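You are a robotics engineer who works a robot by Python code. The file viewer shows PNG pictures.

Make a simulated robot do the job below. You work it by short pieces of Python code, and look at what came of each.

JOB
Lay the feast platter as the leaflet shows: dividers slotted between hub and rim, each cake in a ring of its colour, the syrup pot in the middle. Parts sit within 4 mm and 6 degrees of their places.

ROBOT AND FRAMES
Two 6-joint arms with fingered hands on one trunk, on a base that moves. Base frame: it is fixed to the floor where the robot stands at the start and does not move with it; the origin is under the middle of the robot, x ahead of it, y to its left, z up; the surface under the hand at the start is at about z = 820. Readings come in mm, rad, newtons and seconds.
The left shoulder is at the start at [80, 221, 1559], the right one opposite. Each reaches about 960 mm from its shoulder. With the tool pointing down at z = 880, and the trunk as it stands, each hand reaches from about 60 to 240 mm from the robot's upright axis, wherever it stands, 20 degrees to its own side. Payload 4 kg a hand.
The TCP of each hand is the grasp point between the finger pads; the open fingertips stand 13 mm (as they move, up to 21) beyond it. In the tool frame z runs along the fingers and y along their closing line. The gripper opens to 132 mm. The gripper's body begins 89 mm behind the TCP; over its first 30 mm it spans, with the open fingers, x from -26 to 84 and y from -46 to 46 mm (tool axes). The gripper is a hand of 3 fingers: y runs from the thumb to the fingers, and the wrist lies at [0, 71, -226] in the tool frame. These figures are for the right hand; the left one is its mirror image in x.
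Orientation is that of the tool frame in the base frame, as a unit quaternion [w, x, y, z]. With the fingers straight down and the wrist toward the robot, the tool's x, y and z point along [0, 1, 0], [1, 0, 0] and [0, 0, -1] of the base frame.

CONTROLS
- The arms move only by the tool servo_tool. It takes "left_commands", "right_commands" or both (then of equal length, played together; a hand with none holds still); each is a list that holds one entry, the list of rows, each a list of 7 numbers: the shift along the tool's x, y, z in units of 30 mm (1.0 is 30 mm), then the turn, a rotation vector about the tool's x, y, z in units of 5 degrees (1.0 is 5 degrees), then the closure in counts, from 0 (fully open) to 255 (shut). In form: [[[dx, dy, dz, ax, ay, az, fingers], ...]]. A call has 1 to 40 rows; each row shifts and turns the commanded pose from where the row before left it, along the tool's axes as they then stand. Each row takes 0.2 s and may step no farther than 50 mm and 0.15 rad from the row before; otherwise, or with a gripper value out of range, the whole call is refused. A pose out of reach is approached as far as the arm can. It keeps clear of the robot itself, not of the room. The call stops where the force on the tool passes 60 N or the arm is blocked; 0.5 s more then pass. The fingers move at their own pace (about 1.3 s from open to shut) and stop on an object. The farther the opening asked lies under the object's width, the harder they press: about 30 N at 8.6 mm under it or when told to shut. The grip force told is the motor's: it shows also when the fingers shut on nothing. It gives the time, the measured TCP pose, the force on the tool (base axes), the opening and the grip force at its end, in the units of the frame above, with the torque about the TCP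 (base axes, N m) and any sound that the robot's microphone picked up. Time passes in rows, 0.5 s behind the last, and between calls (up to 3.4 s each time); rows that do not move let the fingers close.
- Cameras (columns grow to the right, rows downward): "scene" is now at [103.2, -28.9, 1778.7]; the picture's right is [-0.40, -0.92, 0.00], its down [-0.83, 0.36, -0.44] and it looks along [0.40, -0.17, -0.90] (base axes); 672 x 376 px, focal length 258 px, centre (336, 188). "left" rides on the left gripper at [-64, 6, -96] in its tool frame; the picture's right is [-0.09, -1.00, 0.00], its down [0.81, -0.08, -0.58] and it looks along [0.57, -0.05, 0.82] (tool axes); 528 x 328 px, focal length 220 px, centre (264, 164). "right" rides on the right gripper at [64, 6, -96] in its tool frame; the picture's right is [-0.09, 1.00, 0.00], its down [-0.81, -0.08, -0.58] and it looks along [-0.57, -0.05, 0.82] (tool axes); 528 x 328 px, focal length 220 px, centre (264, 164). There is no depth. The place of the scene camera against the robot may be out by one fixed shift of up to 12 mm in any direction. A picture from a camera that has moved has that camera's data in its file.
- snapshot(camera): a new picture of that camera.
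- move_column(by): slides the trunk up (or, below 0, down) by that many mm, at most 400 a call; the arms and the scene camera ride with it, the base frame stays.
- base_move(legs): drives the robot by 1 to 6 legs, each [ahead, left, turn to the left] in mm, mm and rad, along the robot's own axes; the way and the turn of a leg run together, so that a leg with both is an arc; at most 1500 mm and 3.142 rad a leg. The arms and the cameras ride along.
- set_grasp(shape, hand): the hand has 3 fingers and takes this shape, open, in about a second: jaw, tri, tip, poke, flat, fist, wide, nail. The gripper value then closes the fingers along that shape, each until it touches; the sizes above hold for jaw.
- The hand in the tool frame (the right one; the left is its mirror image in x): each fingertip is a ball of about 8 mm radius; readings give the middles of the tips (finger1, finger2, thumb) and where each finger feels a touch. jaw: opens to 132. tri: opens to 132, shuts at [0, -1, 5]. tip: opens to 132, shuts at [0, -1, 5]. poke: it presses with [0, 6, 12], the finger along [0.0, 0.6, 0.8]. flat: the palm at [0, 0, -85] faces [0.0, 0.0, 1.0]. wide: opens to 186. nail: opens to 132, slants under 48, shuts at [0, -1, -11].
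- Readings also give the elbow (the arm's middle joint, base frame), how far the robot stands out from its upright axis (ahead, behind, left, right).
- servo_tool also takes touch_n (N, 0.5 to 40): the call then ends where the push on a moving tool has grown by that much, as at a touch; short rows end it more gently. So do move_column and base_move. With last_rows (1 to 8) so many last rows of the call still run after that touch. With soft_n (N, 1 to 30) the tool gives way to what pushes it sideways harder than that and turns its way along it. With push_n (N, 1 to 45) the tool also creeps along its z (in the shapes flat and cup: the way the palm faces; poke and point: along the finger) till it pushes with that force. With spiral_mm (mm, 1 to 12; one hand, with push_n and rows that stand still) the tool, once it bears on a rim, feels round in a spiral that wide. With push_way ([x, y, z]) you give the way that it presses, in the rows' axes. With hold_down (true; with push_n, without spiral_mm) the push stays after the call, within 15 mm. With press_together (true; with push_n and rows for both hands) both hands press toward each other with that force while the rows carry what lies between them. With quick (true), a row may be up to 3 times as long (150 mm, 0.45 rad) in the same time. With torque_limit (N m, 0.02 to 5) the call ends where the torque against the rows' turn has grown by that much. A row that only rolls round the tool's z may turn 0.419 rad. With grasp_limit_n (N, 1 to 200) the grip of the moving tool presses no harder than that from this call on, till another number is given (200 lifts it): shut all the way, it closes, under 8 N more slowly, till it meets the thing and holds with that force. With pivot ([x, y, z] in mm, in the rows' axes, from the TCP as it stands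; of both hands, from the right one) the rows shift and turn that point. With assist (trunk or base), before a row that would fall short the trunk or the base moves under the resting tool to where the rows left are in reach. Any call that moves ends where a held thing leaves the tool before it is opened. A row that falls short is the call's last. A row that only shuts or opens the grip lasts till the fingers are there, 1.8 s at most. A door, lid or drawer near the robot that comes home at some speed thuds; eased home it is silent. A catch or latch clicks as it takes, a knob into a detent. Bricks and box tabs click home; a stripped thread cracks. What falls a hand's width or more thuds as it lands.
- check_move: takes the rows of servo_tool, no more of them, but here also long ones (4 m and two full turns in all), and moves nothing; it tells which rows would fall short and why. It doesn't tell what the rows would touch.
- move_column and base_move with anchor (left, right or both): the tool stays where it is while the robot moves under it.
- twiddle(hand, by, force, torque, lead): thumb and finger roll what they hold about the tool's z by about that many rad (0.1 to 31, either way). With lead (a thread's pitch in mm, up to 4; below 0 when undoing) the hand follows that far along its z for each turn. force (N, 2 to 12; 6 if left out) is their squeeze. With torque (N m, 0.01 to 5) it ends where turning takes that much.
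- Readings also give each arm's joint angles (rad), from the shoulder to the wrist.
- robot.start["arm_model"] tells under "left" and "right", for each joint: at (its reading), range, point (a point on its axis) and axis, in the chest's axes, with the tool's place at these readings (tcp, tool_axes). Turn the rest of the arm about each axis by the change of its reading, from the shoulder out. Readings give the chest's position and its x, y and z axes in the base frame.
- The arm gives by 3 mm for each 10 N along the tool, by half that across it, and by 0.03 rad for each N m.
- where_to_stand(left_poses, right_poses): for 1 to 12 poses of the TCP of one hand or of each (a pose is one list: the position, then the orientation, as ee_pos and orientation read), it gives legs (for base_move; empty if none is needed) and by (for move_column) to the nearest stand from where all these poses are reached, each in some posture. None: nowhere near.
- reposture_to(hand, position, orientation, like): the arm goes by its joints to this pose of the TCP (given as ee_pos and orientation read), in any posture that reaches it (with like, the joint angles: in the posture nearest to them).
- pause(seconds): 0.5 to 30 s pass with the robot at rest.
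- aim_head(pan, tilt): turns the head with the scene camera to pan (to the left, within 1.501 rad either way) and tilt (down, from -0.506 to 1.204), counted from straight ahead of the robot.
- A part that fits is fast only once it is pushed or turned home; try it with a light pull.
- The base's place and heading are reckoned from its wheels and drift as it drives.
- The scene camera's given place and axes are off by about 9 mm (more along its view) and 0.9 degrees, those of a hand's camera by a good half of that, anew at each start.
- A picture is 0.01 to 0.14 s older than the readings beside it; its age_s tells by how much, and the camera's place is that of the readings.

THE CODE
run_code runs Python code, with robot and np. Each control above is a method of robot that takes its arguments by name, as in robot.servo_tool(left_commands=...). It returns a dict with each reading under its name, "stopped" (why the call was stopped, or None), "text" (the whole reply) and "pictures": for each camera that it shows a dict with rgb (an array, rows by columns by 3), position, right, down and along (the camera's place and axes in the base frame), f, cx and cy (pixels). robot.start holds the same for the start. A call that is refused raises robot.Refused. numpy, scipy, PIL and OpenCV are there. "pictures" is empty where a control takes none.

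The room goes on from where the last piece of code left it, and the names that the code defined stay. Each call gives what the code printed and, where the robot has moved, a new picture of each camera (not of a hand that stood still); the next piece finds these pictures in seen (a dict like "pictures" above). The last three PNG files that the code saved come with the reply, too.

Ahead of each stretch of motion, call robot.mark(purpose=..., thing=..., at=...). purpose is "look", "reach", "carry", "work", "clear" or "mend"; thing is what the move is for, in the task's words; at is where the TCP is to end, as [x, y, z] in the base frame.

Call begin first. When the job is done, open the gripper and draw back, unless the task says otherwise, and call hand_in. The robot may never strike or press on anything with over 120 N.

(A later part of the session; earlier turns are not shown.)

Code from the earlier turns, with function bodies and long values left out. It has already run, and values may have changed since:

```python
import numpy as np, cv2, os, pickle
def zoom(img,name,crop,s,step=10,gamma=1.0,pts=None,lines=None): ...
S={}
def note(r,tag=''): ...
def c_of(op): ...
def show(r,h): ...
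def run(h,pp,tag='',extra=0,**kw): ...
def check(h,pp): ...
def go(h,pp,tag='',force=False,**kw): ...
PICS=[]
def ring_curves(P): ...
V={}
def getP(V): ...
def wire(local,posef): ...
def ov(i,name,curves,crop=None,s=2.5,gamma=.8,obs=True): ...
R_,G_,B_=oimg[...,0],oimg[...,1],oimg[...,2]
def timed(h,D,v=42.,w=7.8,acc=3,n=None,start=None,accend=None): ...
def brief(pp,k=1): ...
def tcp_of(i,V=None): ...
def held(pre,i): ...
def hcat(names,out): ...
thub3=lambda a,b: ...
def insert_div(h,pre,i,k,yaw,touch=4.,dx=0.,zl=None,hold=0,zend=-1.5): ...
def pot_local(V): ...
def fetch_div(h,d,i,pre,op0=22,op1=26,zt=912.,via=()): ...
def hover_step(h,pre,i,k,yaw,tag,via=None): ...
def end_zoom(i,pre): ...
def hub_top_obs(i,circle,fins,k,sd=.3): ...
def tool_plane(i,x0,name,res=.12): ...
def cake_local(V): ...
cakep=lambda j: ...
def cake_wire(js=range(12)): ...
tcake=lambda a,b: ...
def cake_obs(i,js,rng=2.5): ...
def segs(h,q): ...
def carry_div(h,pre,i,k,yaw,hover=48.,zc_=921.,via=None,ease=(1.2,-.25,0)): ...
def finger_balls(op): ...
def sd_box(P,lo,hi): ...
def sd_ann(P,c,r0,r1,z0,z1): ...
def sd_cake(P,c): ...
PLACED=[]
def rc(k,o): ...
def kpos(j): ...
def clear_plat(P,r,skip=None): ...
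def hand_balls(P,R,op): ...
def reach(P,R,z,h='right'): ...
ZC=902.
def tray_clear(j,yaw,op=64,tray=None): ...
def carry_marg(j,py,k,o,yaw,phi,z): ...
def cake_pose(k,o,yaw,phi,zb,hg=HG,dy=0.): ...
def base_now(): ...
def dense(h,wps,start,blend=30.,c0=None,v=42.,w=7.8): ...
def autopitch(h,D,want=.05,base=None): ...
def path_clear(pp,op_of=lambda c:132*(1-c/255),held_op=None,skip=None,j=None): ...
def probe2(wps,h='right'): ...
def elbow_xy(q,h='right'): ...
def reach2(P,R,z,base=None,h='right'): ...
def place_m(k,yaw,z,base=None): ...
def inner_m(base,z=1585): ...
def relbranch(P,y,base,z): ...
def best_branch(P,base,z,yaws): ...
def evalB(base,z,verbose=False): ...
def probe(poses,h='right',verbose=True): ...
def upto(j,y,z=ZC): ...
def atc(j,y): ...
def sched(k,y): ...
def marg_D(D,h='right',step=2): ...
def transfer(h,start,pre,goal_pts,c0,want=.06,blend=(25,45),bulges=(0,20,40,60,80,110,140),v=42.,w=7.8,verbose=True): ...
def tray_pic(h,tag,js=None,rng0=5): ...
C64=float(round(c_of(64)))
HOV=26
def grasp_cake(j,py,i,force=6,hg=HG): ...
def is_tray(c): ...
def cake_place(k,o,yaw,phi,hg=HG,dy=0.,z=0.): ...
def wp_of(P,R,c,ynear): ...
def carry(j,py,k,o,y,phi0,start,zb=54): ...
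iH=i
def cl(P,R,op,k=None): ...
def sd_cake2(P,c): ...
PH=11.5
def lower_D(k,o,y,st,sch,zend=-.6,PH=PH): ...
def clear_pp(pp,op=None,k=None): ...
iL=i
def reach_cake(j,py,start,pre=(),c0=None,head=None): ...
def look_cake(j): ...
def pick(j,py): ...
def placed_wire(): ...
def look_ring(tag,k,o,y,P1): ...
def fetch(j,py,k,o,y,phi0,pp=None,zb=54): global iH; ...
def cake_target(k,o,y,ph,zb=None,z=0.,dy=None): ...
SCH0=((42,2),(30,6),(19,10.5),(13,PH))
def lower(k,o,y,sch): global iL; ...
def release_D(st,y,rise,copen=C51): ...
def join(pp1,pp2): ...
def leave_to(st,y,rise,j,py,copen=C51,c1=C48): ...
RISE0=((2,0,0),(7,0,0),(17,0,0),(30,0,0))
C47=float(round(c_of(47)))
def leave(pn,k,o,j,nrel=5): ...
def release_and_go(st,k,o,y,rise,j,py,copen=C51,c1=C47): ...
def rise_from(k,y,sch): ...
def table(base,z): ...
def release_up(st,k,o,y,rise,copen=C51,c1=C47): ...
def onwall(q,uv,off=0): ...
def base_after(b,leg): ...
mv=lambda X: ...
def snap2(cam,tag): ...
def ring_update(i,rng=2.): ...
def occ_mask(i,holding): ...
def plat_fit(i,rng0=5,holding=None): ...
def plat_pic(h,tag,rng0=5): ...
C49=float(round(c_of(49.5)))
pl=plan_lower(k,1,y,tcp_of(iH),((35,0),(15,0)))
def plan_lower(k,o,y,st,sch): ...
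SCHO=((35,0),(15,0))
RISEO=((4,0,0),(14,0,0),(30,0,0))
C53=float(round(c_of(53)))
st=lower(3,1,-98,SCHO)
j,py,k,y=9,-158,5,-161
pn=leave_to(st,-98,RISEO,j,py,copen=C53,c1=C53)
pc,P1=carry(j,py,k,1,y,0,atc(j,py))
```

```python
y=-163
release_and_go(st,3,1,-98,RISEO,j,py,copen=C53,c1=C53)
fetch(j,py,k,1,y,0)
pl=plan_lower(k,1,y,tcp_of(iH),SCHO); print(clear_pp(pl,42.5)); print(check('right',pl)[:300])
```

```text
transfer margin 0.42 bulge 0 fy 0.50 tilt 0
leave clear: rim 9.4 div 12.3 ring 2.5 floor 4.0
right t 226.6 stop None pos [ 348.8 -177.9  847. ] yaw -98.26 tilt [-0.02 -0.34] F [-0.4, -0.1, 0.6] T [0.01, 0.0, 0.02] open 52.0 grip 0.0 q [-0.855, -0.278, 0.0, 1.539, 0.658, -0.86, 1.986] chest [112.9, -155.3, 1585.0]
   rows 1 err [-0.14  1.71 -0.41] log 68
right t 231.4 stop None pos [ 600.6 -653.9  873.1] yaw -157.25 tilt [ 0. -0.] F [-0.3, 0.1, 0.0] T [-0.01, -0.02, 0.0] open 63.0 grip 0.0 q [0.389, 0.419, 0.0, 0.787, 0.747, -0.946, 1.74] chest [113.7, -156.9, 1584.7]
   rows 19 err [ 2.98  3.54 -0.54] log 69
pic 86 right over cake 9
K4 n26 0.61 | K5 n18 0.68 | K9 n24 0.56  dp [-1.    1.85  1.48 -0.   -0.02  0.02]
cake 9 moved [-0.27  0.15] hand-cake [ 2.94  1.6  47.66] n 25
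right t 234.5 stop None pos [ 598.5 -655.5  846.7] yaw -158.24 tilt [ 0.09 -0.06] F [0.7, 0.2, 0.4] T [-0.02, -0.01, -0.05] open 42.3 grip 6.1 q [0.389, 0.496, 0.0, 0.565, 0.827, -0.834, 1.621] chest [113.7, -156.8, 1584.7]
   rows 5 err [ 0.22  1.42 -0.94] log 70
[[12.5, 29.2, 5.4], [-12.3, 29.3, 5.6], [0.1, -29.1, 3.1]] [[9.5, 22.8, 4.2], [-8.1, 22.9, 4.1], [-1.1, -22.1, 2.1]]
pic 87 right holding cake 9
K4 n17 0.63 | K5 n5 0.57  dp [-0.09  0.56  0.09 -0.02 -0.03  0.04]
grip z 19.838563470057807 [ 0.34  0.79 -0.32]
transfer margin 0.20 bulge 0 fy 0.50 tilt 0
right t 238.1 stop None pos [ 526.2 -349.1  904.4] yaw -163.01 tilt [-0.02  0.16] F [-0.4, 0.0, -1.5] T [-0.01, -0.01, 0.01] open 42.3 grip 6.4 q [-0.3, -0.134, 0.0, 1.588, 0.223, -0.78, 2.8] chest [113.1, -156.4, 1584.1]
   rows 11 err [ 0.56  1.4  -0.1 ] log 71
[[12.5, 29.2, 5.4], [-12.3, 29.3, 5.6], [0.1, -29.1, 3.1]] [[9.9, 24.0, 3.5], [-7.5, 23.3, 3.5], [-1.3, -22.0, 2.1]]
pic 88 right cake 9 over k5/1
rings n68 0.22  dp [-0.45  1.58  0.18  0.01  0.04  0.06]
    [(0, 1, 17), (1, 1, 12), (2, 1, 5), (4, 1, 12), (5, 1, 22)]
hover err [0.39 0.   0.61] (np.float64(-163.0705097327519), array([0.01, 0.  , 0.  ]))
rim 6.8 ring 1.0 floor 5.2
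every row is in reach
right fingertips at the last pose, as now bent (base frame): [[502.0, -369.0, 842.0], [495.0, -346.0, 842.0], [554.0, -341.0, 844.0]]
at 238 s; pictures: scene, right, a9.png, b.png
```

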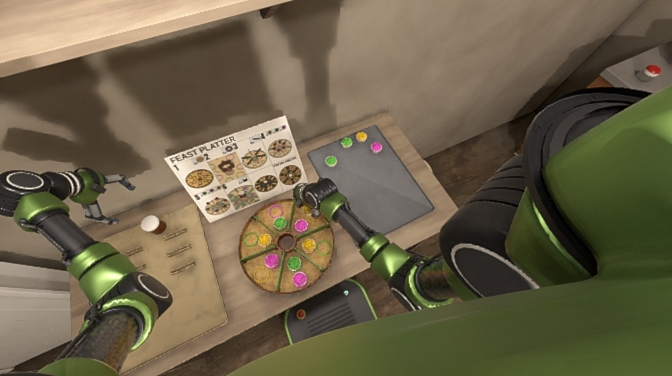

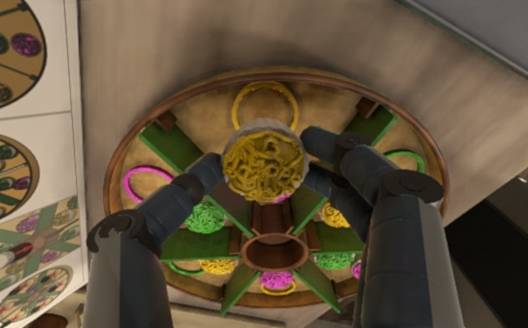

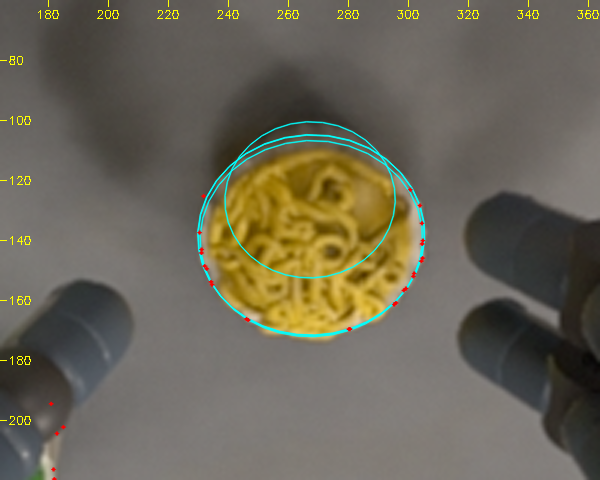

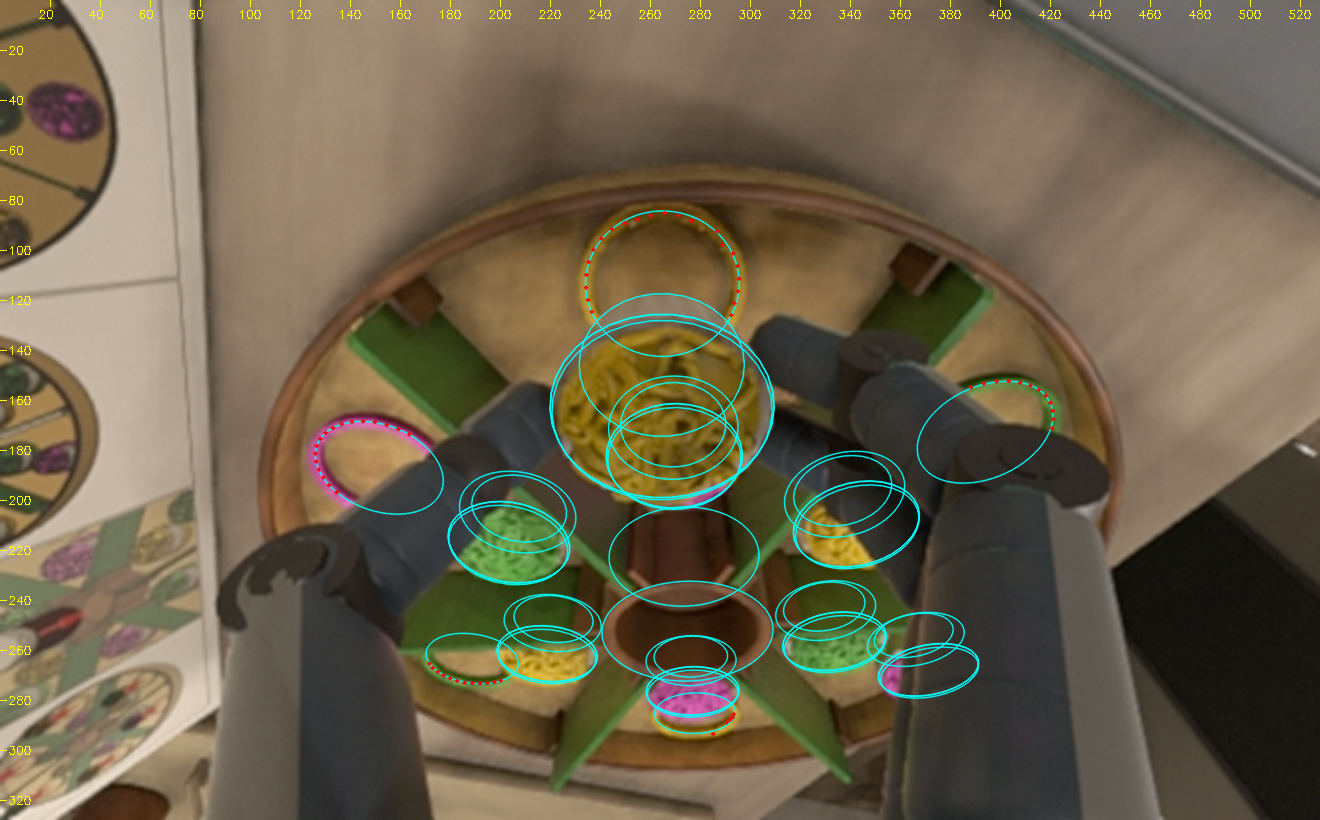

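```python
def lower(k,o,y,sch):
    global iL
    pp=plan_lower(k,o,y,tcp_of(iH),sch); print('lower clear:',clear_pp(pp,42.5))
    r=go('right',pp,'lower k%d/%d'%(k,o),touch_n=2.); print(r['right_fingertips'],r.get('right_touch'))
    iL=plat_pic('right','in k%d/%d'%(k,o),3); e=tcp_of(iL)[0]-cake_target(k,o,y,0 if o else PH)[0]
    print('set err',e,cl(*tcp_of(iL),42.5))
    ov(iL,'c.png',ring_curves(getP(V))+wire(cake_local,held('C',iL)),crop=(164,60,364,220),s=3,obs=False)
    assert np.hypot(*e[:2])<2.5 and -3.5<e[2]<1.5
    return tcp_of(iL)
st=lower(5,1,-163,SCHO)
for j_ in(0,4,5,8): print(j_,[(a,int(tray_clear(j_,a))) for a in (-170,-160,-150,-140,-130,-120,-110,-100,-80,-60)])
table(base_now()[:3],1440); table(base_now()[:3],1460)
```

```text
lower clear: rim 6.8 ring 1.0 floor 5.2
right t 241.2 stop None pos [ 526.3 -349.2  847.5] yaw -163.01 tilt [ 0.14 -0.39] F [-1.6, -0.4, 0.3] T [0.04, 0.05, 0.02] open 42.3 grip 5.7 q [-0.309, -0.086, 0.0, 1.367, 0.248, -0.609, 2.754] chest [113.0, -156.3, 1584.1]
   rows 13 err [ 0.66  1.3  -1.24] log 72
[[12.5, 29.2, 5.4], [-12.3, 29.3, 5.6], [0.1, -29.1, 3.1]] [[9.8, 23.0, 4.1], [-7.7, 22.4, 4.2], [-0.5, -22.2, 2.7]]
pic 89 right in k5/1
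rings n26 0.25  dp [-0.05  0.09 -0.84  0.01  0.13  0.03]
    [(0, 1, 7), (4, 1, 13), (5, 1, 6)]
set err [ 0.25 -0.23 -2.62] rim 6.5 ring -0.0 floor 4.3
0 [(-170, 7), (-160, 8), (-150, 11), (-140, 17), (-130, 24), (-120, 31), (-110, 39), (-100, 47), (-80, 51), (-60, 37)]
4 [(-170, 25), (-160, 18), (-150, 10), (-140, 4), (-130, 0), (-120, -2), (-110, -1), (-100, 0), (-80, -1), (-60, 7)]
5 [(-170, 87), (-160, 80), (-150, 72), (-140, 65), (-130, 57), (-120, 50), (-110, 44), (-100, 40), (-80, 38), (-60, 38)]
8 [(-170, 9), (-160, 7), (-150, 7), (-140, 9), (-130, 7), (-120, 2), (-110, -1), (-100, -2), (-80, 4), (-60, 17)]
stand [ 108.1 -155.1  -14. ] 1440 k4 inner {-5: np.float64(0.31), 0: np.float64(0.4), 5: np.float64(0.4)} k5 inner 0.08
 0 p .+########.................#########.+#####
 4 g #..######......................######..####
 5 g ##.+##########+...........+###########.+###
 8 y +.####..........................####+.####.
k0 p #####..#########+..............+#########.. 76 -104
k1 g #######.+#########+.............+########## 136 -44
k2 y ########..########+................+####### 196 16
k3 p ########..#######+..................####### 256 76
k4 g #####..########..................+#######.. 316 136
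k5 y ####..########+................+########..# 376 196
     -220 -170 -120 -70  -20  30   80   130  180  
stand [ 108.1 -155.1  -14. ] 1460 k4 inner {-5: np.float64(0.33), 0: np.float64(0.44), 5: np.float64(0.46)} k5 inner 0.13
 0 p .+#######...................########.+#####
 4 g #.+#####........................#####.+####
 5 g ##.+###########...........+###########.+###
 8 y +.###.............................##+.###..
k0 p #####..##########..............##########.. 76 -104
k1 g #######.+##########.............+########## 136 -44
k2 y ########..#########...............+######## 196 16
k3 p ########..########+................+####### 256 76
k4 g #####..########+.................########.. 316 136
k5 y ####..########+................+########..# 376 196
     -220 -170 -120 -70  -20  30   80   130  180
at 241 s; pictures: scene, right, c.png
```

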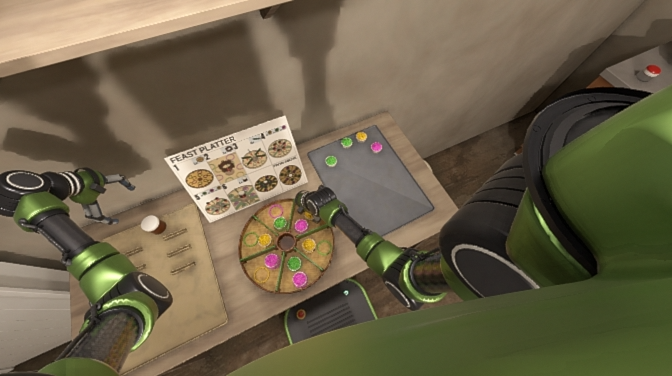

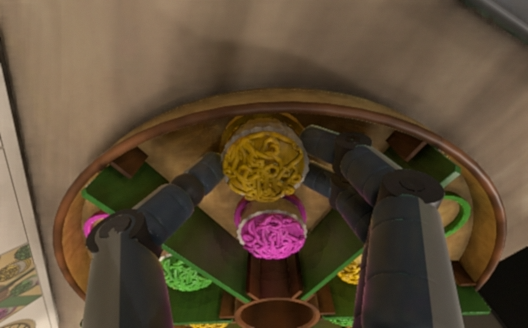

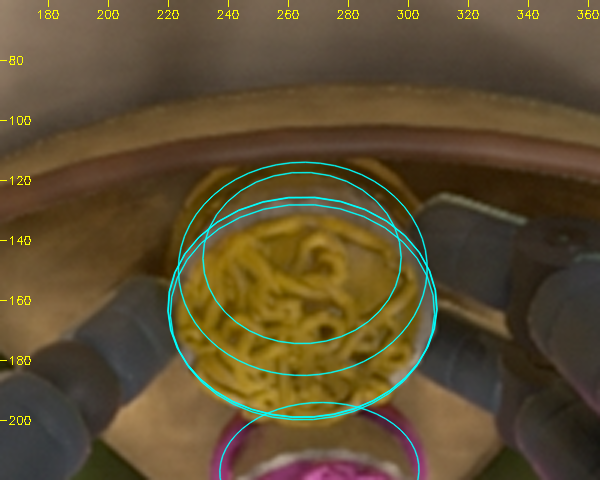

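```python
j,py,k,y=0,-135,0,-111; DZ=135
W=release_D(st,-163,RISEO); L=[(st[0],st[1],C53,-163)]+[(P,R,C53,-163) for P,R in W]; P,R=W[-1]
D=transfer('right',(P,R),[(np.r_[P[:2],ZC+8],-163,C53)],[(kpos(j)+[0,0,20+HOV+DZ+1],py,C64)],C53,blend=(14,40))
pn=join((st,L),timed('right',D,acc=2)); brief(pn); print(path_clear(pn)); t=check('right',pn); assert 'would fall short' not in t,t
robot.mark(purpose='clear',thing='yellow cake',at=st[0].round().tolist())
r=run('right',(st,pn[1][:1]),'open k5/1'); PLACED.append((5,1)); assert r['right_opening']>48
robot.mark(purpose='reach',thing='pink cake',at=(kpos(j)+[0,0,20]).round().tolist())
r=go('right',(st,pn[1][1:]),'above cake 0'); assert r['stopped'] is None
print('left',S['left_ee_pos'])
r=robot.move_column(by=-DZ); note(r,'column down'); show(r,'right'); print(r['stopped'],'left',r['left_ee_pos'])
pc,P1=carry(j,py,k,1,y,0,atc(j,py)); brief(pc)
probe([atc(j,py)]+[x[:2] for x in pc[1]]+[cake_place(k,1,y,0)[2:]])
i,d,n=look_cake(j)
```

```text
transfer margin 0.21 bulge 0 fy 0.50 tilt 0
[(526, -351, 848, -163, 1), (526, -351, 852, -163, 1), (526, -351, 862, -163, 1), (526, -351, 878, -163, 1), (526, -351, 897, -163, 0), (532, -382, 917, -161, 0), (539, -420, 927, -158, 0), (546, -458, 936, -156, 0), (553, -496, 945, -153, 0), (560, -533, 954, -151, 0), (567, -571, 963, -148, 0), (574, -609, 972, -146, 0), (581, -647, 981, -143, 0), (588, -684, 990, -141, 0), (595, -722, 999, -138, 0), (601, -752, 1006, -136, 0), (604, -768, 1010, -135, 0)]
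rim 5.4 div 12.7 ring 2.5 floor 4.3
right t 242.3 stop None pos [ 526.  -349.2  847.4] yaw -163.01 tilt [ 0.14 -0.39] F [0.0, -0.6, 0.1] T [0.01, -0.01, 0.01] open 52.0 grip 0.0 q [-0.309, -0.087, 0.0, 1.367, 0.248, -0.609, 2.754] chest [113.1, -156.4, 1584.1]
   rows 1 err [ 0.1   1.53 -0.32] log 73
right t 246.6 stop None pos [ 605.7 -767.7 1007.7] yaw -135.03 tilt [0.09 0.21] F [0.0, 0.3, -0.1] T [0.04, -0.03, 0.0] open 63.0 grip 0.1 q [0.555, 0.667, 0.0, 0.785, 0.707, -1.487, 1.482] chest [113.1, -158.3, 1585.3]
   rows 16 err [ 1.82 -0.18 -1.94] log 74
left [814.3, 111.3, 1090.5]
right t 248.8 stop None pos [ 604.1 -767.3  873.9] yaw -135.03 tilt [0.09 0.21] F [0.3, -0.1, 0.1] T [-0.03, 0.03, 0.0] open 63.0 grip 0.1 q [0.553, 0.667, 0.0, 0.785, 0.707, -1.487, 1.484] chest [112.4, -158.5, 1450.3]
None left [813.9, 111.2, 955.6]
transfer margin 0.32 bulge 0 fy 0.50 tilt 0
[(604, -768, 861, -135, 0), (604, -766, 889, -135, 0), (605, -731, 906, -133, 0), (607, -690, 906, -131, 0), (608, -649, 906, -130, 0), (610, -607, 906, -128, 0), (611, -566, 905, -126, 0), (613, -525, 905, -124, 0), (614, -484, 905, -122, 0), (616, -443, 905, -120, 0), (617, -402, 905, -118, 0), (619, -360, 905, -116, 0), (620, -319, 905, -114, 0), (622, -284, 905, -113, 0), (623, -260, 905, -112, 0), (623, -249, 905, -111, 0)]
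every row is in reach
pic 90 right over cake 0
K0 n27 0.59 | K4 n21 0.38 | K5 n9 0.32 | K8 n12 0.47  dp [ 0.63  0.11  0.14  0.11 -0.09  0.01]
cake 0 moved [-1.27  0.19] hand-cake [ 1.51 -1.49 48.88] n 27
at 249 s; pictures: scene, right, left, a0.png
```

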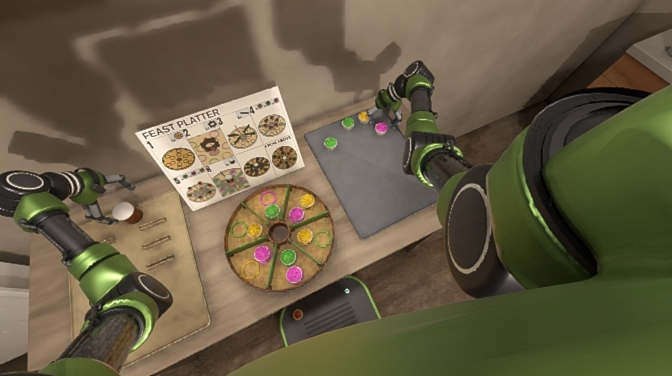

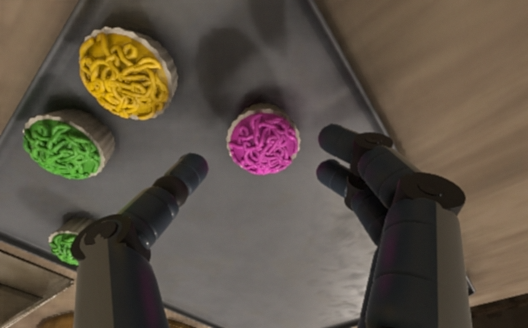

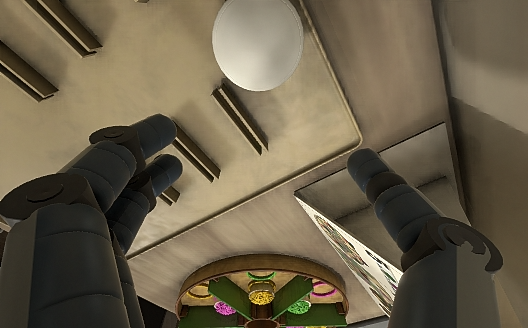

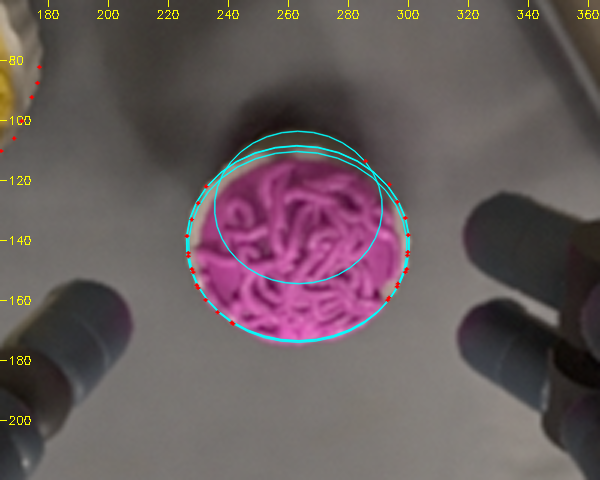

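```python
i91=snap2('left','left above pot'); i92=snap2('scene','8 cakes')
fetch(j,py,k,1,y,0)
pl=plan_lower(k,1,y,tcp_of(iH),SCHO); print(clear_pp(pl,42.5)); print(check('right',pl)[:300])
```

```text
pic 91 left left above pot
pic 92 scene 8 cakes
pic 93 right over cake 0
K0 n26 0.49 | K4 n21 0.44 | K5 n10 0.30 | K8 n15 0.36  dp [ 0.36 -0.4   1.11  0.04 -0.02 -0.03]
cake 0 moved [-0.08  0.08] hand-cake [ 1.57 -1.59 48.95] n 28
right t 251.6 stop None pos [ 602.9 -765.7  843.8] yaw -135.03 tilt [0.09 0.21] F [0.7, 0.9, 0.3] T [0.02, 0.0, 0.04] open 40.2 grip 6.2 q [0.552, 0.703, 0.0, 0.628, 0.717, -1.395, 1.405] chest [112.4, -158.5, 1450.3]
   rows 5 err [-0.34  0.84 -3.84] log 76
[[12.0, 27.5, 4.6], [-12.1, 27.3, 4.5], [0.1, -29.1, 4.3]] [[9.4, 22.4, 4.1], [-10.5, 22.4, 4.5], [0.1, -22.1, 3.2]]
pic 94 right holding cake 0
K4 n13 0.49 | K5 n18 0.53 | K8 n9 0.90  dp [-0.01 -0.71  1.64 -0.04 -0.07  0.  ]
grip z 19.24387413031735 [-0.15 -0.14 -1.51]
transfer margin 0.32 bulge 0 fy 0.50 tilt 0
right t 256.0 stop None pos [ 622.  -246.7  901.6] yaw -110.98 tilt [-0.47 -0.03] F [0.0, 0.4, -0.7] T [-0.02, -0.01, 0.03] open 38.7 grip 6.1 q [-0.407, 0.239, 0.0, 1.538, 0.599, -1.412, 2.114] chest [113.4, -154.8, 1450.1]
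   rows 16 err [-1.1   1.81 -2.9 ] log 77
[[12.0, 27.5, 4.6], [-12.2, 27.3, 4.8], [0.0, -27.3, 4.4]] [[9.0, 22.0, 3.8], [-9.8, 21.5, 3.5], [0.1, -21.0, 2.7]]
pic 95 right cake 0 over k0/1
rings n41 0.25  dp [-0.5   0.43  0.01  0.03  0.22 -0.11]
    [(0, 1, 23), (1, 1, 9), (2, 1, 9)]
hover err [-0.75  0.26 -3.02] (np.float64(-110.96273699738433), array([ 0.  ,  0.01, -0.  ]))
rim 11.1 ring 0.4 floor 4.6
every row is in reach
right fingertips at the last pose, as now bent (base frame): [[624.0, -277.0, 843.0], [602.0, -268.0, 843.0], [633.0, -221.0, 843.0]]
at 256 s; pictures: scene, right, a0.png, b.png
```

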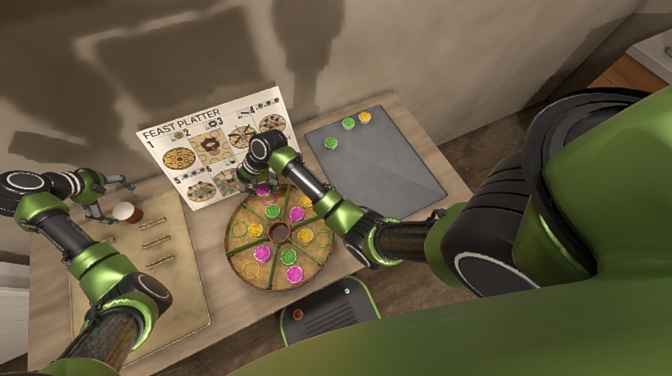

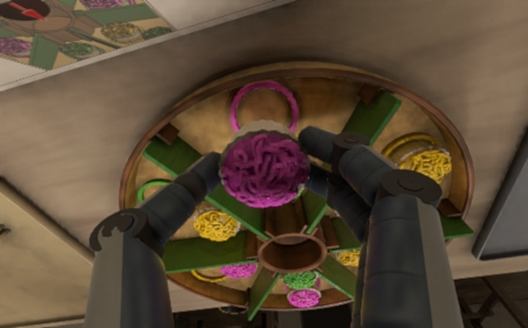

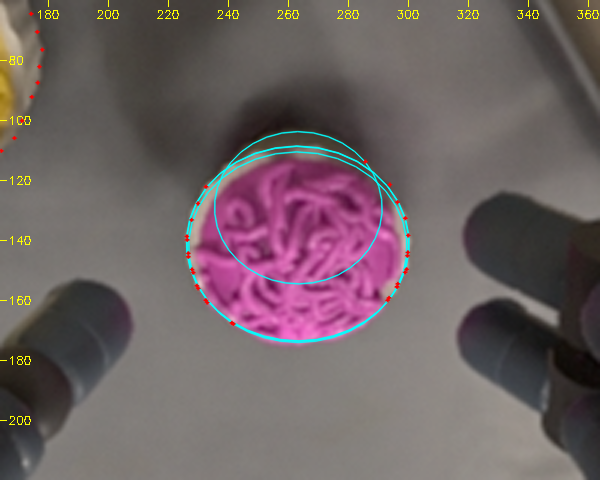

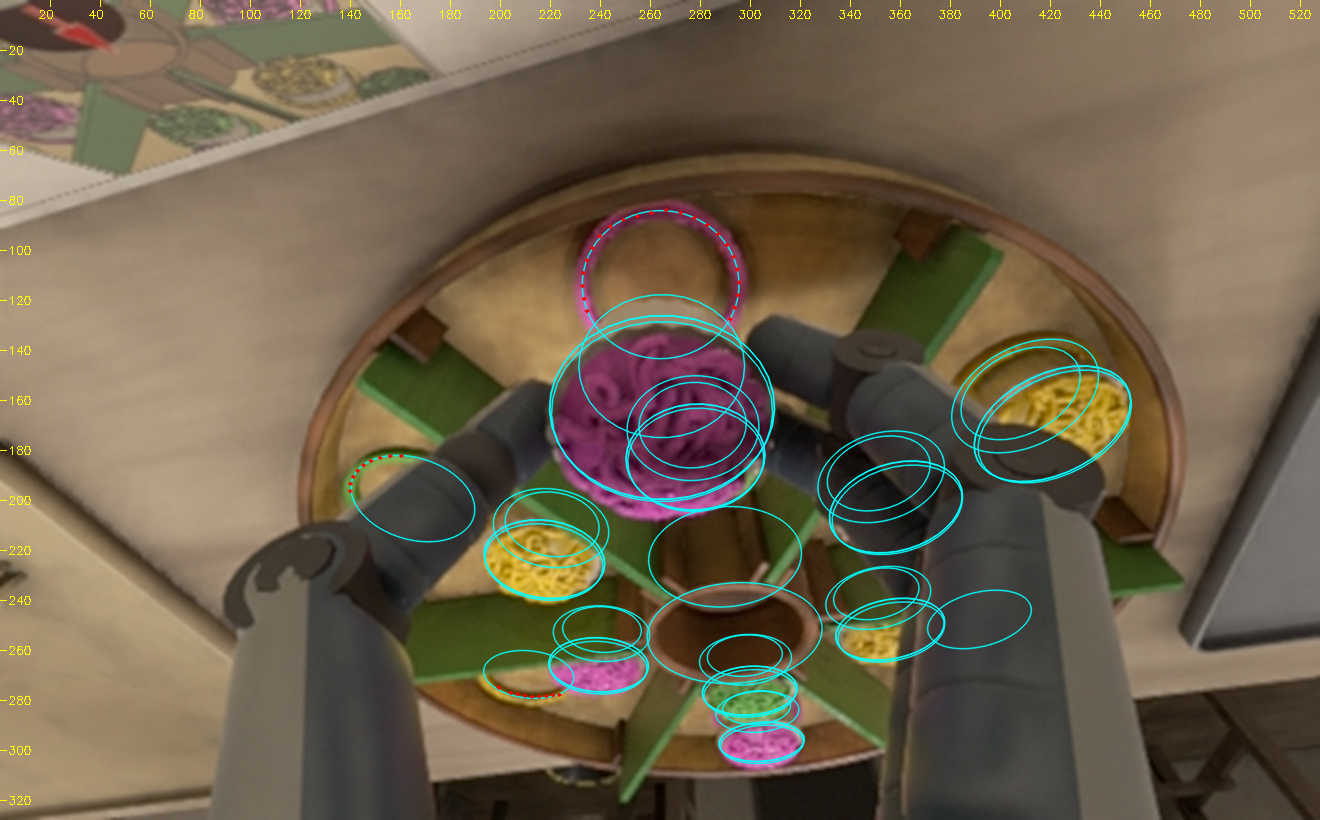

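```python
g=94
zoom(PICS[g]['rgb'],'a1.png',(204,100,324,220),5,step=10,gamma=.7); zoom(PICS[iH]['rgb'],'a2.png',(204,100,324,220),5,step=10,gamma=.7); hcat(['a1.png','a2.png'],'a.png')
for n_,z in(('b1.png',19.2),('b2.png',16.2)):
    V['Cz']=z; ov(iH,n_,wire(cake_local,held('C',iH)),crop=(204,100,324,220),s=5,obs=False,gamma=.7)
hcat(['b1.png','b2.png'],'b.png')
zoom(PICS[84]['rgb'],'c1.png',(204,100,324,220),5,step=10,gamma=.7); zoom(PICS[71]['rgb'],'c2.png',(204,100,324,220),5,step=10,gamma=.7); hcat(['c1.png','c2.png'],'c.png')
```

```text
at 256 s; pictures: a.png, b.png, c.png
```

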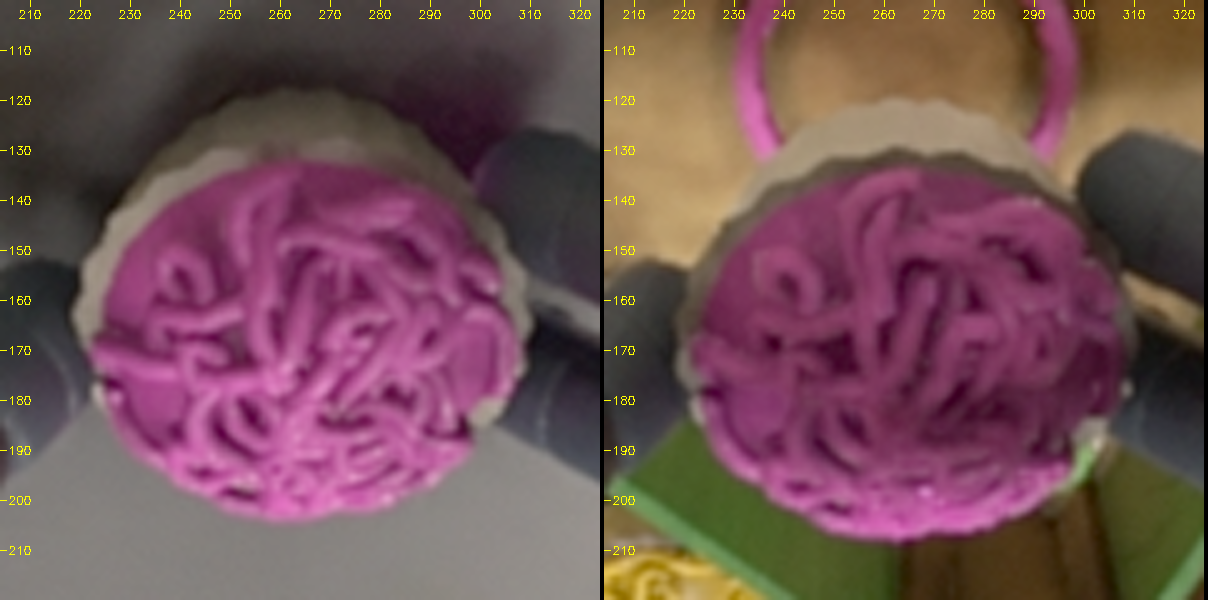

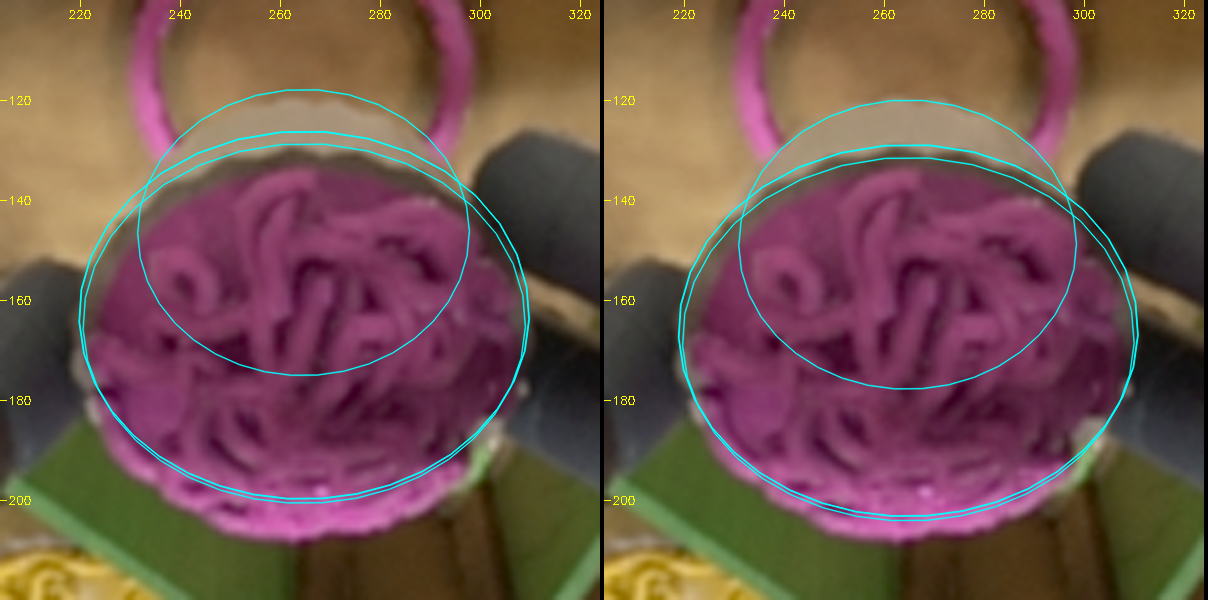

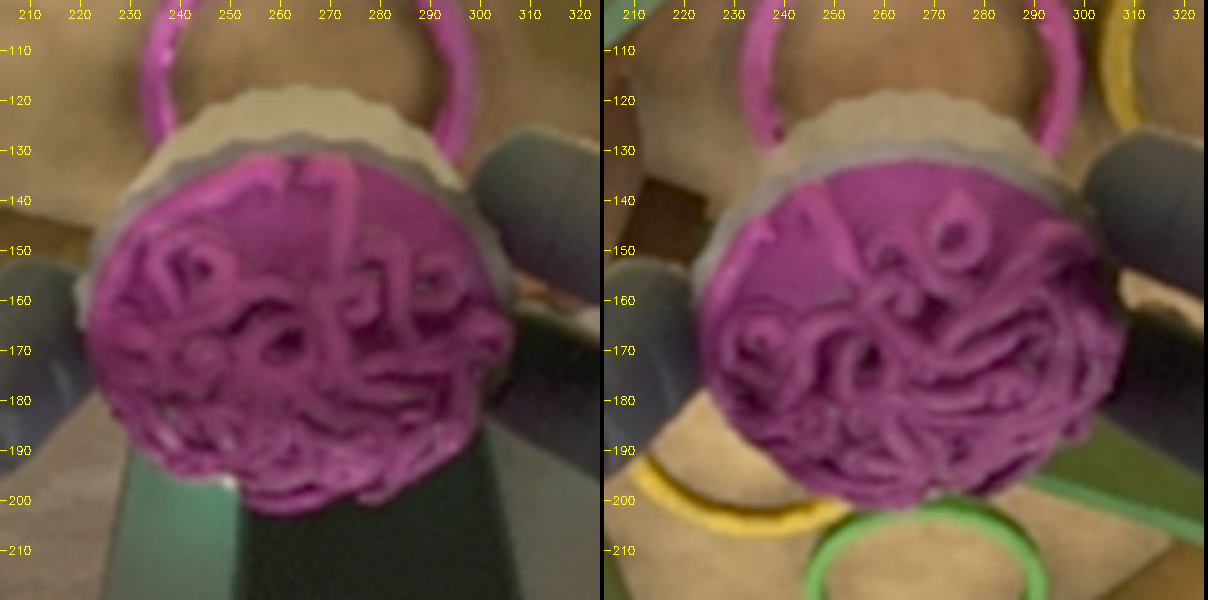

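```python
V['Cz']=16.3; V['Cy']=1.0
def lower(k,o,y,sch,zend=-1.4):
    global iL
    pp=timed('right',lower_D(k,o,y,tcp_of(iH),sch,zend=zend,PH=0),v=5,w=2,acc=1,accend=3); print('lower clear:',clear_pp(pp,S['right_opening']+1))
    r=go('right',pp,'lower k%d/%d'%(k,o),touch_n=2.); print(r['right_fingertips'],r.get('right_touch'))
    iL=plat_pic('right','in k%d/%d'%(k,o),3); e=tcp_of(iL)[0]-cake_target(k,o,y,0)[0]
    print('set err',e,cl(*tcp_of(iL),S['right_opening']+1))
    ov(iL,'c.png',ring_curves(getP(V))+wire(cake_local,held('C',iL)),crop=(164,60,364,220),s=4,obs=False)
    assert np.hypot(*e[:2])<2.5 and -3.5<e[2]<2.2
    return tcp_of(iL)
st=lower(0,1,-111,SCHO,zend=.8)
for a in(-64,-60,-56,-52): print(a,cl(*cake_place(1,1,a,0)[2:],52),round(reach2(*cake_pose(1,1,a,0,54)[2:],1450)[0],2))
j,py,k,y=5,-95,1,-58
pn=leave_to(st,-111,RISEO,j,py,copen=C53,c1=C53); brief(pn); print(path_clear(pn,j=j)); print(check('right',pn)[:300])
pc,P1=carry(j,py,k,1,y,0,atc(j,py)); brief(pc)
probe([x[:2] for x in pn[1]]+[atc(j,py)]+[x[:2] for x in pc[1]]+[cake_place(k,1,y,0)[2:]])
# clearance of hand and camera from the leaflet's plane
A_,B_=np.array([735,-20,820.]),np.array([655,-433,820.]); e1=(B_-A_)/np.linalg.norm(B_-A_); hb=np.array([-e1[1],e1[0],0]); e2=hb*.5+np.array([0,0,.866]); nl=np.cross(e1,e2); nl*=-np.sign(nl[0])
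BODY=np.array([(x,yy,z) for x in(-28,90) for yy in(-50,50) for z in(-80,-130)]+[(x,yy,z) for x in(-22,22) for yy,z in((-45,10),(45,10),(-72,-45),(72,-45))])
def leaf_clear(pp): return min(((P+BODY@R.T-A_)@nl).min() for P,R,*_ in pp[1] if -520<P[1]<70)
print(hb,'leaflet',leaf_clear(pn),leaf_clear(pc))
```

```text
lower clear: rim 11.2 ring -0.3 floor 4.1
right t 258.9 stop None pos [ 623.3 -247.7  846.2] yaw -110.87 tilt [ 0.07 -0.25] F [0.6, -0.9, 0.0] T [0.01, 0.03, -0.04] open 38.7 grip 5.9 q [-0.408, 0.234, 0.0, 1.388, 0.613, -1.281, 2.023] chest [113.4, -154.9, 1450.1]
   rows 12 err [ 0.3   1.09 -1.4 ] log 78
[[12.0, 27.5, 4.6], [-12.2, 27.3, 4.8], [0.0, -27.3, 4.4]] [[9.3, 21.9, 4.1], [-8.5, 22.8, 4.7], [0.6, -21.4, 2.7]]
pic 96 right in k0/1
  dp [0. 0. 0. 0. 0. 0.]
    []
set err [ 0.57 -1.11  2.29] ring 1.4 floor 5.8
Traceback (most recent call last):
  File "code129", line 12, in <module>
    st=lower(0,1,-111,SCHO,zend=.8)
  File "code129", line 10, in lower
    assert np.hypot(*e[:2])<2.5 and -3.5<e[2]<2.2
           ^^^^^^^^^^^^^^^^^^^^^^^^^^^^^^^^^^^^^^
AssertionError
at 259 s; pictures: scene, right, c.png
```

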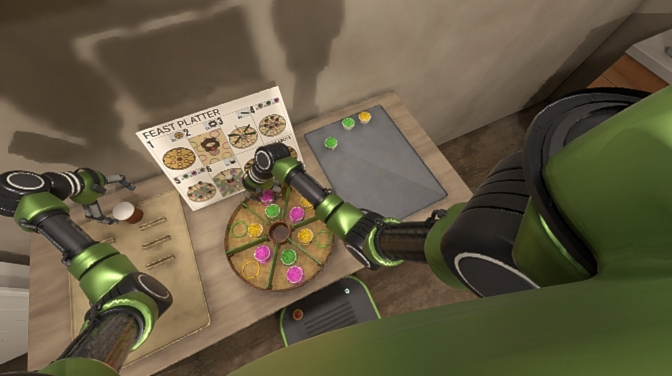

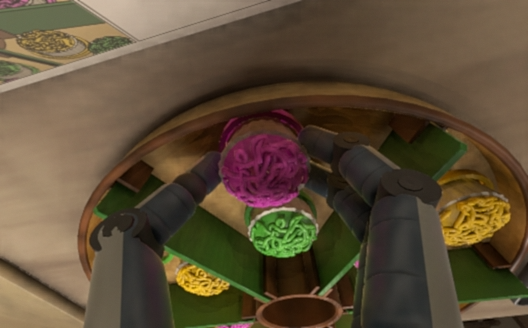

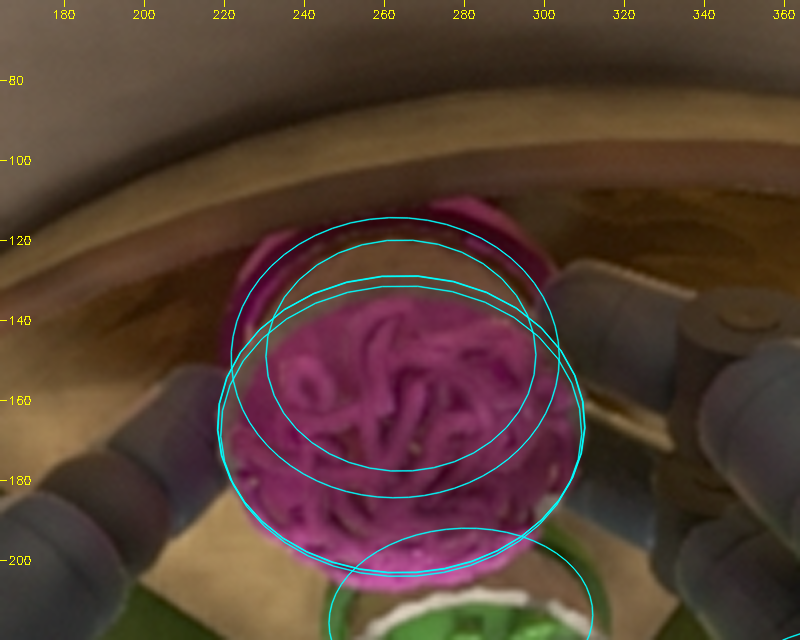

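```python
st=cake_target(0,1,-111,0,z=.8)
for a in(-64,-60,-56,-52): print(a,cl(*cake_place(1,1,a,0)[2:],52),round(reach2(*cake_pose(1,1,a,0,54)[2:],1450)[0],2))
j,py,k,y=5,-95,1,-58
pn=leave_to(st,-111,RISEO,j,py,copen=C53,c1=C53); brief(pn); print(path_clear(pn,j=j)); print(check('right',pn)[:300])
pc,P1=carry(j,py,k,1,y,0,atc(j,py)); brief(pc)
probe([x[:2] for x in pn[1]]+[atc(j,py)]+[x[:2] for x in pc[1]]+[cake_place(k,1,y,0)[2:]])
A_,B_=np.array([735,-20,820.]),np.array([655,-433,820.]); e1=(B_-A_)/np.linalg.norm(B_-A_); hb=np.array([-e1[1],e1[0],0]); e2=hb*.5+np.array([0,0,.866]); nl=np.cross(e1,e2); nl*=-np.sign(nl[0])
BODY=np.array([(x,yy,z) for x in(-28,90) for yy in(-50,50) for z in(-80,-130)]+[(x,yy,z) for x in(-22,22) for yy,z in((-45,10),(45,10),(-72,-45),(72,-45))])
def leaf_clear(pp):
    out=999
    for P,R,*_ in pp[1]:
        X=P+BODY@R.T-A_; out=min(out,sd_box(np.c_[X@e1,X@e2,X@nl],np.array([0,0,-200]),np.array([421,300,0])).min())
    return out
print(hb,'leaflet',leaf_clear(pn),leaf_clear(pc))
```

```text
-64 rim 4.2 ring 4.5 floor 7.0 0.31
-60 rim 6.6 ring 4.5 floor 7.0 0.27
-56 ring 4.5 floor 7.0 0.23
-52 ring 4.5 floor 7.0 0.19
transfer margin 0.22 bulge 0 fy 0.50 tilt 0
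[(623, -249, 848, -111, 0), (623, -249, 852, -111, 0), (623, -249, 862, -111, 0), (623, -249, 878, -111, 0), (623, -251, 897, -111, 0), (629, -290, 905, -109, 0), (635, -330, 904, -107, 0), (641, -370, 904, -105, 0), (647, -411, 903, -103, 0), (652, -451, 902, -101, 0), (658, -492, 901, -99, 0), (664, -532, 900, -97, 0), (669, -562, 890, -95, 0), (669, -563, 874, -95, 0)]
rim 10.4 div 11.8 ring 2.7 floor 4.1
every row is in reach
right fingertips at the last pose, as now bent (base frame): [[679.0, -590.0, 871.0], [655.0, -587.0, 871.0], [672.0, -533.0, 871.0]]
transfer margin 0.13 bulge 0 fy 0.50 tilt 0
[(669, -563, 861, -95, 0), (669, -562, 887, -95, 0), (663, -530, 905, -92, 0), (655, -491, 906, -89, 0), (648, -452, 906, -86, 0), (640, -413, 906, -83, 0), (633, -374, 905, -79, 0), (626, -335, 905, -76, 0), (618, -297, 905, -73, 0), (611, -258, 905, -70, 0), (603, -219, 905, -67, 0), (596, -180, 905, -63, 0), (590, -146, 905, -61, 0), (586, -124, 905, -59, 0), (583, -113, 905, -58, 0)]
every row is in reach
[ 0.98 -0.19  0.  ] leaflet 2.3455055085075003 5.7867922946373085
at 259 s; pictures: scene
```

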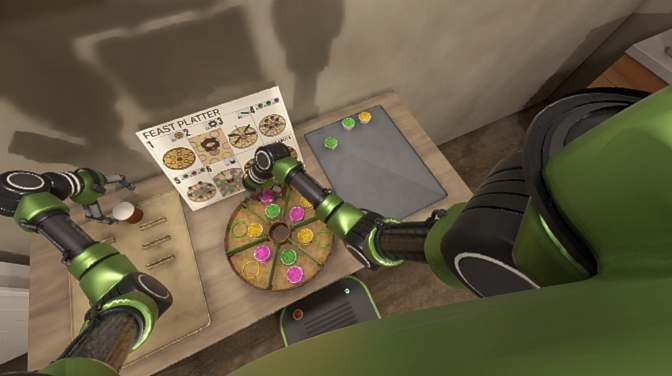

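```python
print('at k0',leaf_clear((None,[(st[0],st[1])])),'at cake5',[(a,round(leaf_clear((None,[atc(5,a)])))) for a in(-130,-110,-95,-80)])
_marg0=marg_D
def marg_D(D,h='right',step=2):
    m=_marg0(D,h,step)
    if h=='right' and m>0: m=min(m,.05+(leaf_clear((None,D[::3]))-32)/300)
    return m
py=-105
pn=leave_to(st,-111,RISEO,j,py,copen=C53,c1=C53); brief(pn); print(path_clear(pn,j=j)); print(check('right',pn)[:300])
pc,P1=carry(j,py,k,1,y,0,atc(j,py)); brief(pc)
probe([x[:2] for x in pn[1]]+[atc(j,py)]+[x[:2] for x in pc[1]]+[cake_place(k,1,y,0)[2:]])
print('leaflet',leaf_clear(pn),leaf_clear(pc))
```

```text
at k0 27.0516879761017 at cake5 [(-130, 51), (-110, 52), (-95, 51), (-80, 46)]
transfer margin 0.08 bulge -110 fy 0.50 tilt 0
[(623, -249, 848, -111, 0), (623, -249, 852, -111, 0), (623, -249, 862, -111, 0), (623, -249, 878, -111, 0), (622, -251, 898, -111, 0), (604, -287, 905, -110, 0), (586, -324, 905, -110, 0), (569, -362, 904, -109, 0), (563, -402, 903, -108, 0), (571, -443, 902, -108, 0), (591, -479, 902, -107, 0), (619, -509, 901, -106, 0), (647, -540, 900, -105, 0), (668, -562, 890, -105, 0), (669, -563, 874, -105, 0)]
rim 10.4 div 11.8 ring 2.7 floor 4.1
every row is in reach
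right fingertips at the last pose, as now bent (base frame): [[674.0, -591.0, 871.0], [651.0, -584.0, 871.0], [676.0, -534.0, 871.0]]
transfer margin 0.07 bulge 140 fy 0.50 tilt 0
[(669, -563, 861, -105, 0), (668, -562, 888, -105, 0), (646, -538, 905, -102, 0), (619, -508, 906, -99, 0), (592, -478, 906, -95, 0), (566, -448, 906, -91, 0), (547, -413, 905, -88, 0), (536, -374, 905, -83, 0), (533, -334, 905, -79, 0), (534, -294, 905, -75, 0), (540, -255, 905, -71, 0), (549, -216, 905, -68, 0), (560, -177, 905, -64, 0), (571, -145, 905, -61, 0), (579, -124, 905, -59, 0), (583, -113, 905, -58, 0)]
every row is in reach
leaflet 27.0516879761017 36.430644574717896
at 259 s; pictures: scene
```

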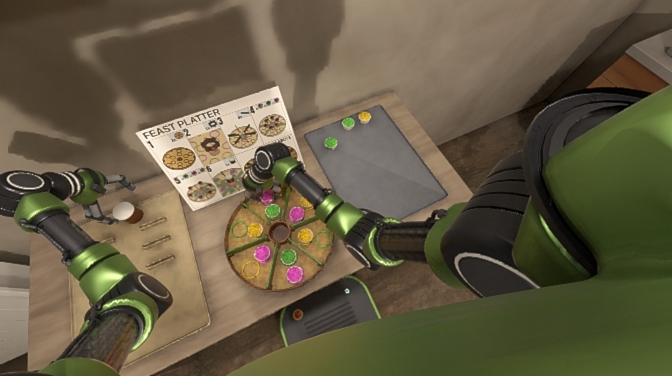

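```python
HG=16.3
release_and_go(st,0,1,-111,RISEO,j,py,copen=C53,c1=C53)
fetch(j,py,k,1,y,0)
ov(iH,'c.png',wire(cake_local,held('C',iH)),crop=(204,100,324,220),s=5,obs=False,gamma=.7)
```

```text
transfer margin 0.08 bulge -110 fy 0.50 tilt 0
leave clear: rim 10.4 div 11.8 ring 2.7 floor 4.1
right t 260.0 stop None pos [ 623.2 -247.5  846.4] yaw -110.87 tilt [ 0.07 -0.25] F [-0.5, 0.7, -0.3] T [0.01, -0.02, 0.0] open 52.2 grip 0.0 q [-0.408, 0.234, 0.0, 1.389, 0.613, -1.281, 2.023] chest [113.3, -154.8, 1450.1]
   rows 1 err [ 0.2   1.29 -1.2 ] log 79
right t 263.5 stop None pos [ 668.8 -562.1  875.6] yaw -104.82 tilt [ 0.18 -0.37] F [-0.1, 0.0, -0.7] T [0.01, -0.03, -0.01] open 62.9 grip 0.0 q [0.194, 0.539, 0.0, 1.009, 0.686, -1.66, 1.414] chest [114.1, -155.9, 1450.2]
   rows 14 err [0.07 0.82 1.96] log 80
pic 97 right over cake 5
K4 n14 0.75 | K5 n16 0.92  dp [-0.97  0.83  0.02  0.12  0.06 -0.06]
cake 5 moved [-0.52  1.23] hand-cake [ 0.6  -1.23 49.55] n 18
right t 266.4 stop None pos [ 668.4 -559.5  845.7] yaw -105.06 tilt [-0.03 -0.23] F [0.1, 0.6, -0.4] T [0.01, -0.01, -0.02] open 40.8 grip 5.5 q [0.188, 0.559, 0.0, 0.894, 0.682, -1.583, 1.361] chest [114.5, -156.2, 1450.2]
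   rows 5 err [-0.07  1.22 -2.74] log 81
[[11.6, 28.8, 5.4], [-12.1, 28.7, 4.6], [0.4, -28.5, 4.6]] [[9.0, 23.5, 4.0], [-9.3, 22.9, 3.7], [0.1, -21.2, 2.3]]
pic 98 right holding cake 5
K4 n9 0.49  dp [-1.73  1.19 -0.03  0.01  0.02 -0.05]
grip z 19.701047994722444 [-0.28 -0.73 -1.4 ]
transfer margin 0.07 bulge 140 fy 0.50 tilt 0
right t 270.2 stop None pos [ 583.9 -109.7  906.9] yaw -57.95 tilt [-0.06  0.22] F [-0.2, -0.3, 0.0] T [0.0, 0.0, -0.04] open 40.3 grip 5.8 q [-0.665, 0.414, 0.0, 1.297, 0.709, -1.761, 1.552] chest [113.8, -153.4, 1449.6]
   rows 16 err [0.43 3.27 2.4 ] log 82
[[11.6, 28.8, 5.4], [-12.1, 28.7, 4.6], [0.4, -28.5, 4.6]] [[9.2, 24.0, 3.6], [-9.8, 22.0, 4.4], [0.3, -21.8, 2.8]]
pic 99 right cake 5 over k1/1
rings n45 0.21  dp [-1.36  0.81 -0.24  0.16  0.06  0.09]
    [(1, 1, 23), (2, 1, 8), (4, 1, 14)]
hover err [-0.63  1.06  2.6 ] (np.float64(-57.87915164837947), array([ 0.01, -0.  ,  0.  ]))
at 270 s; pictures: scene, right, a5.png, b.png, c.png
```

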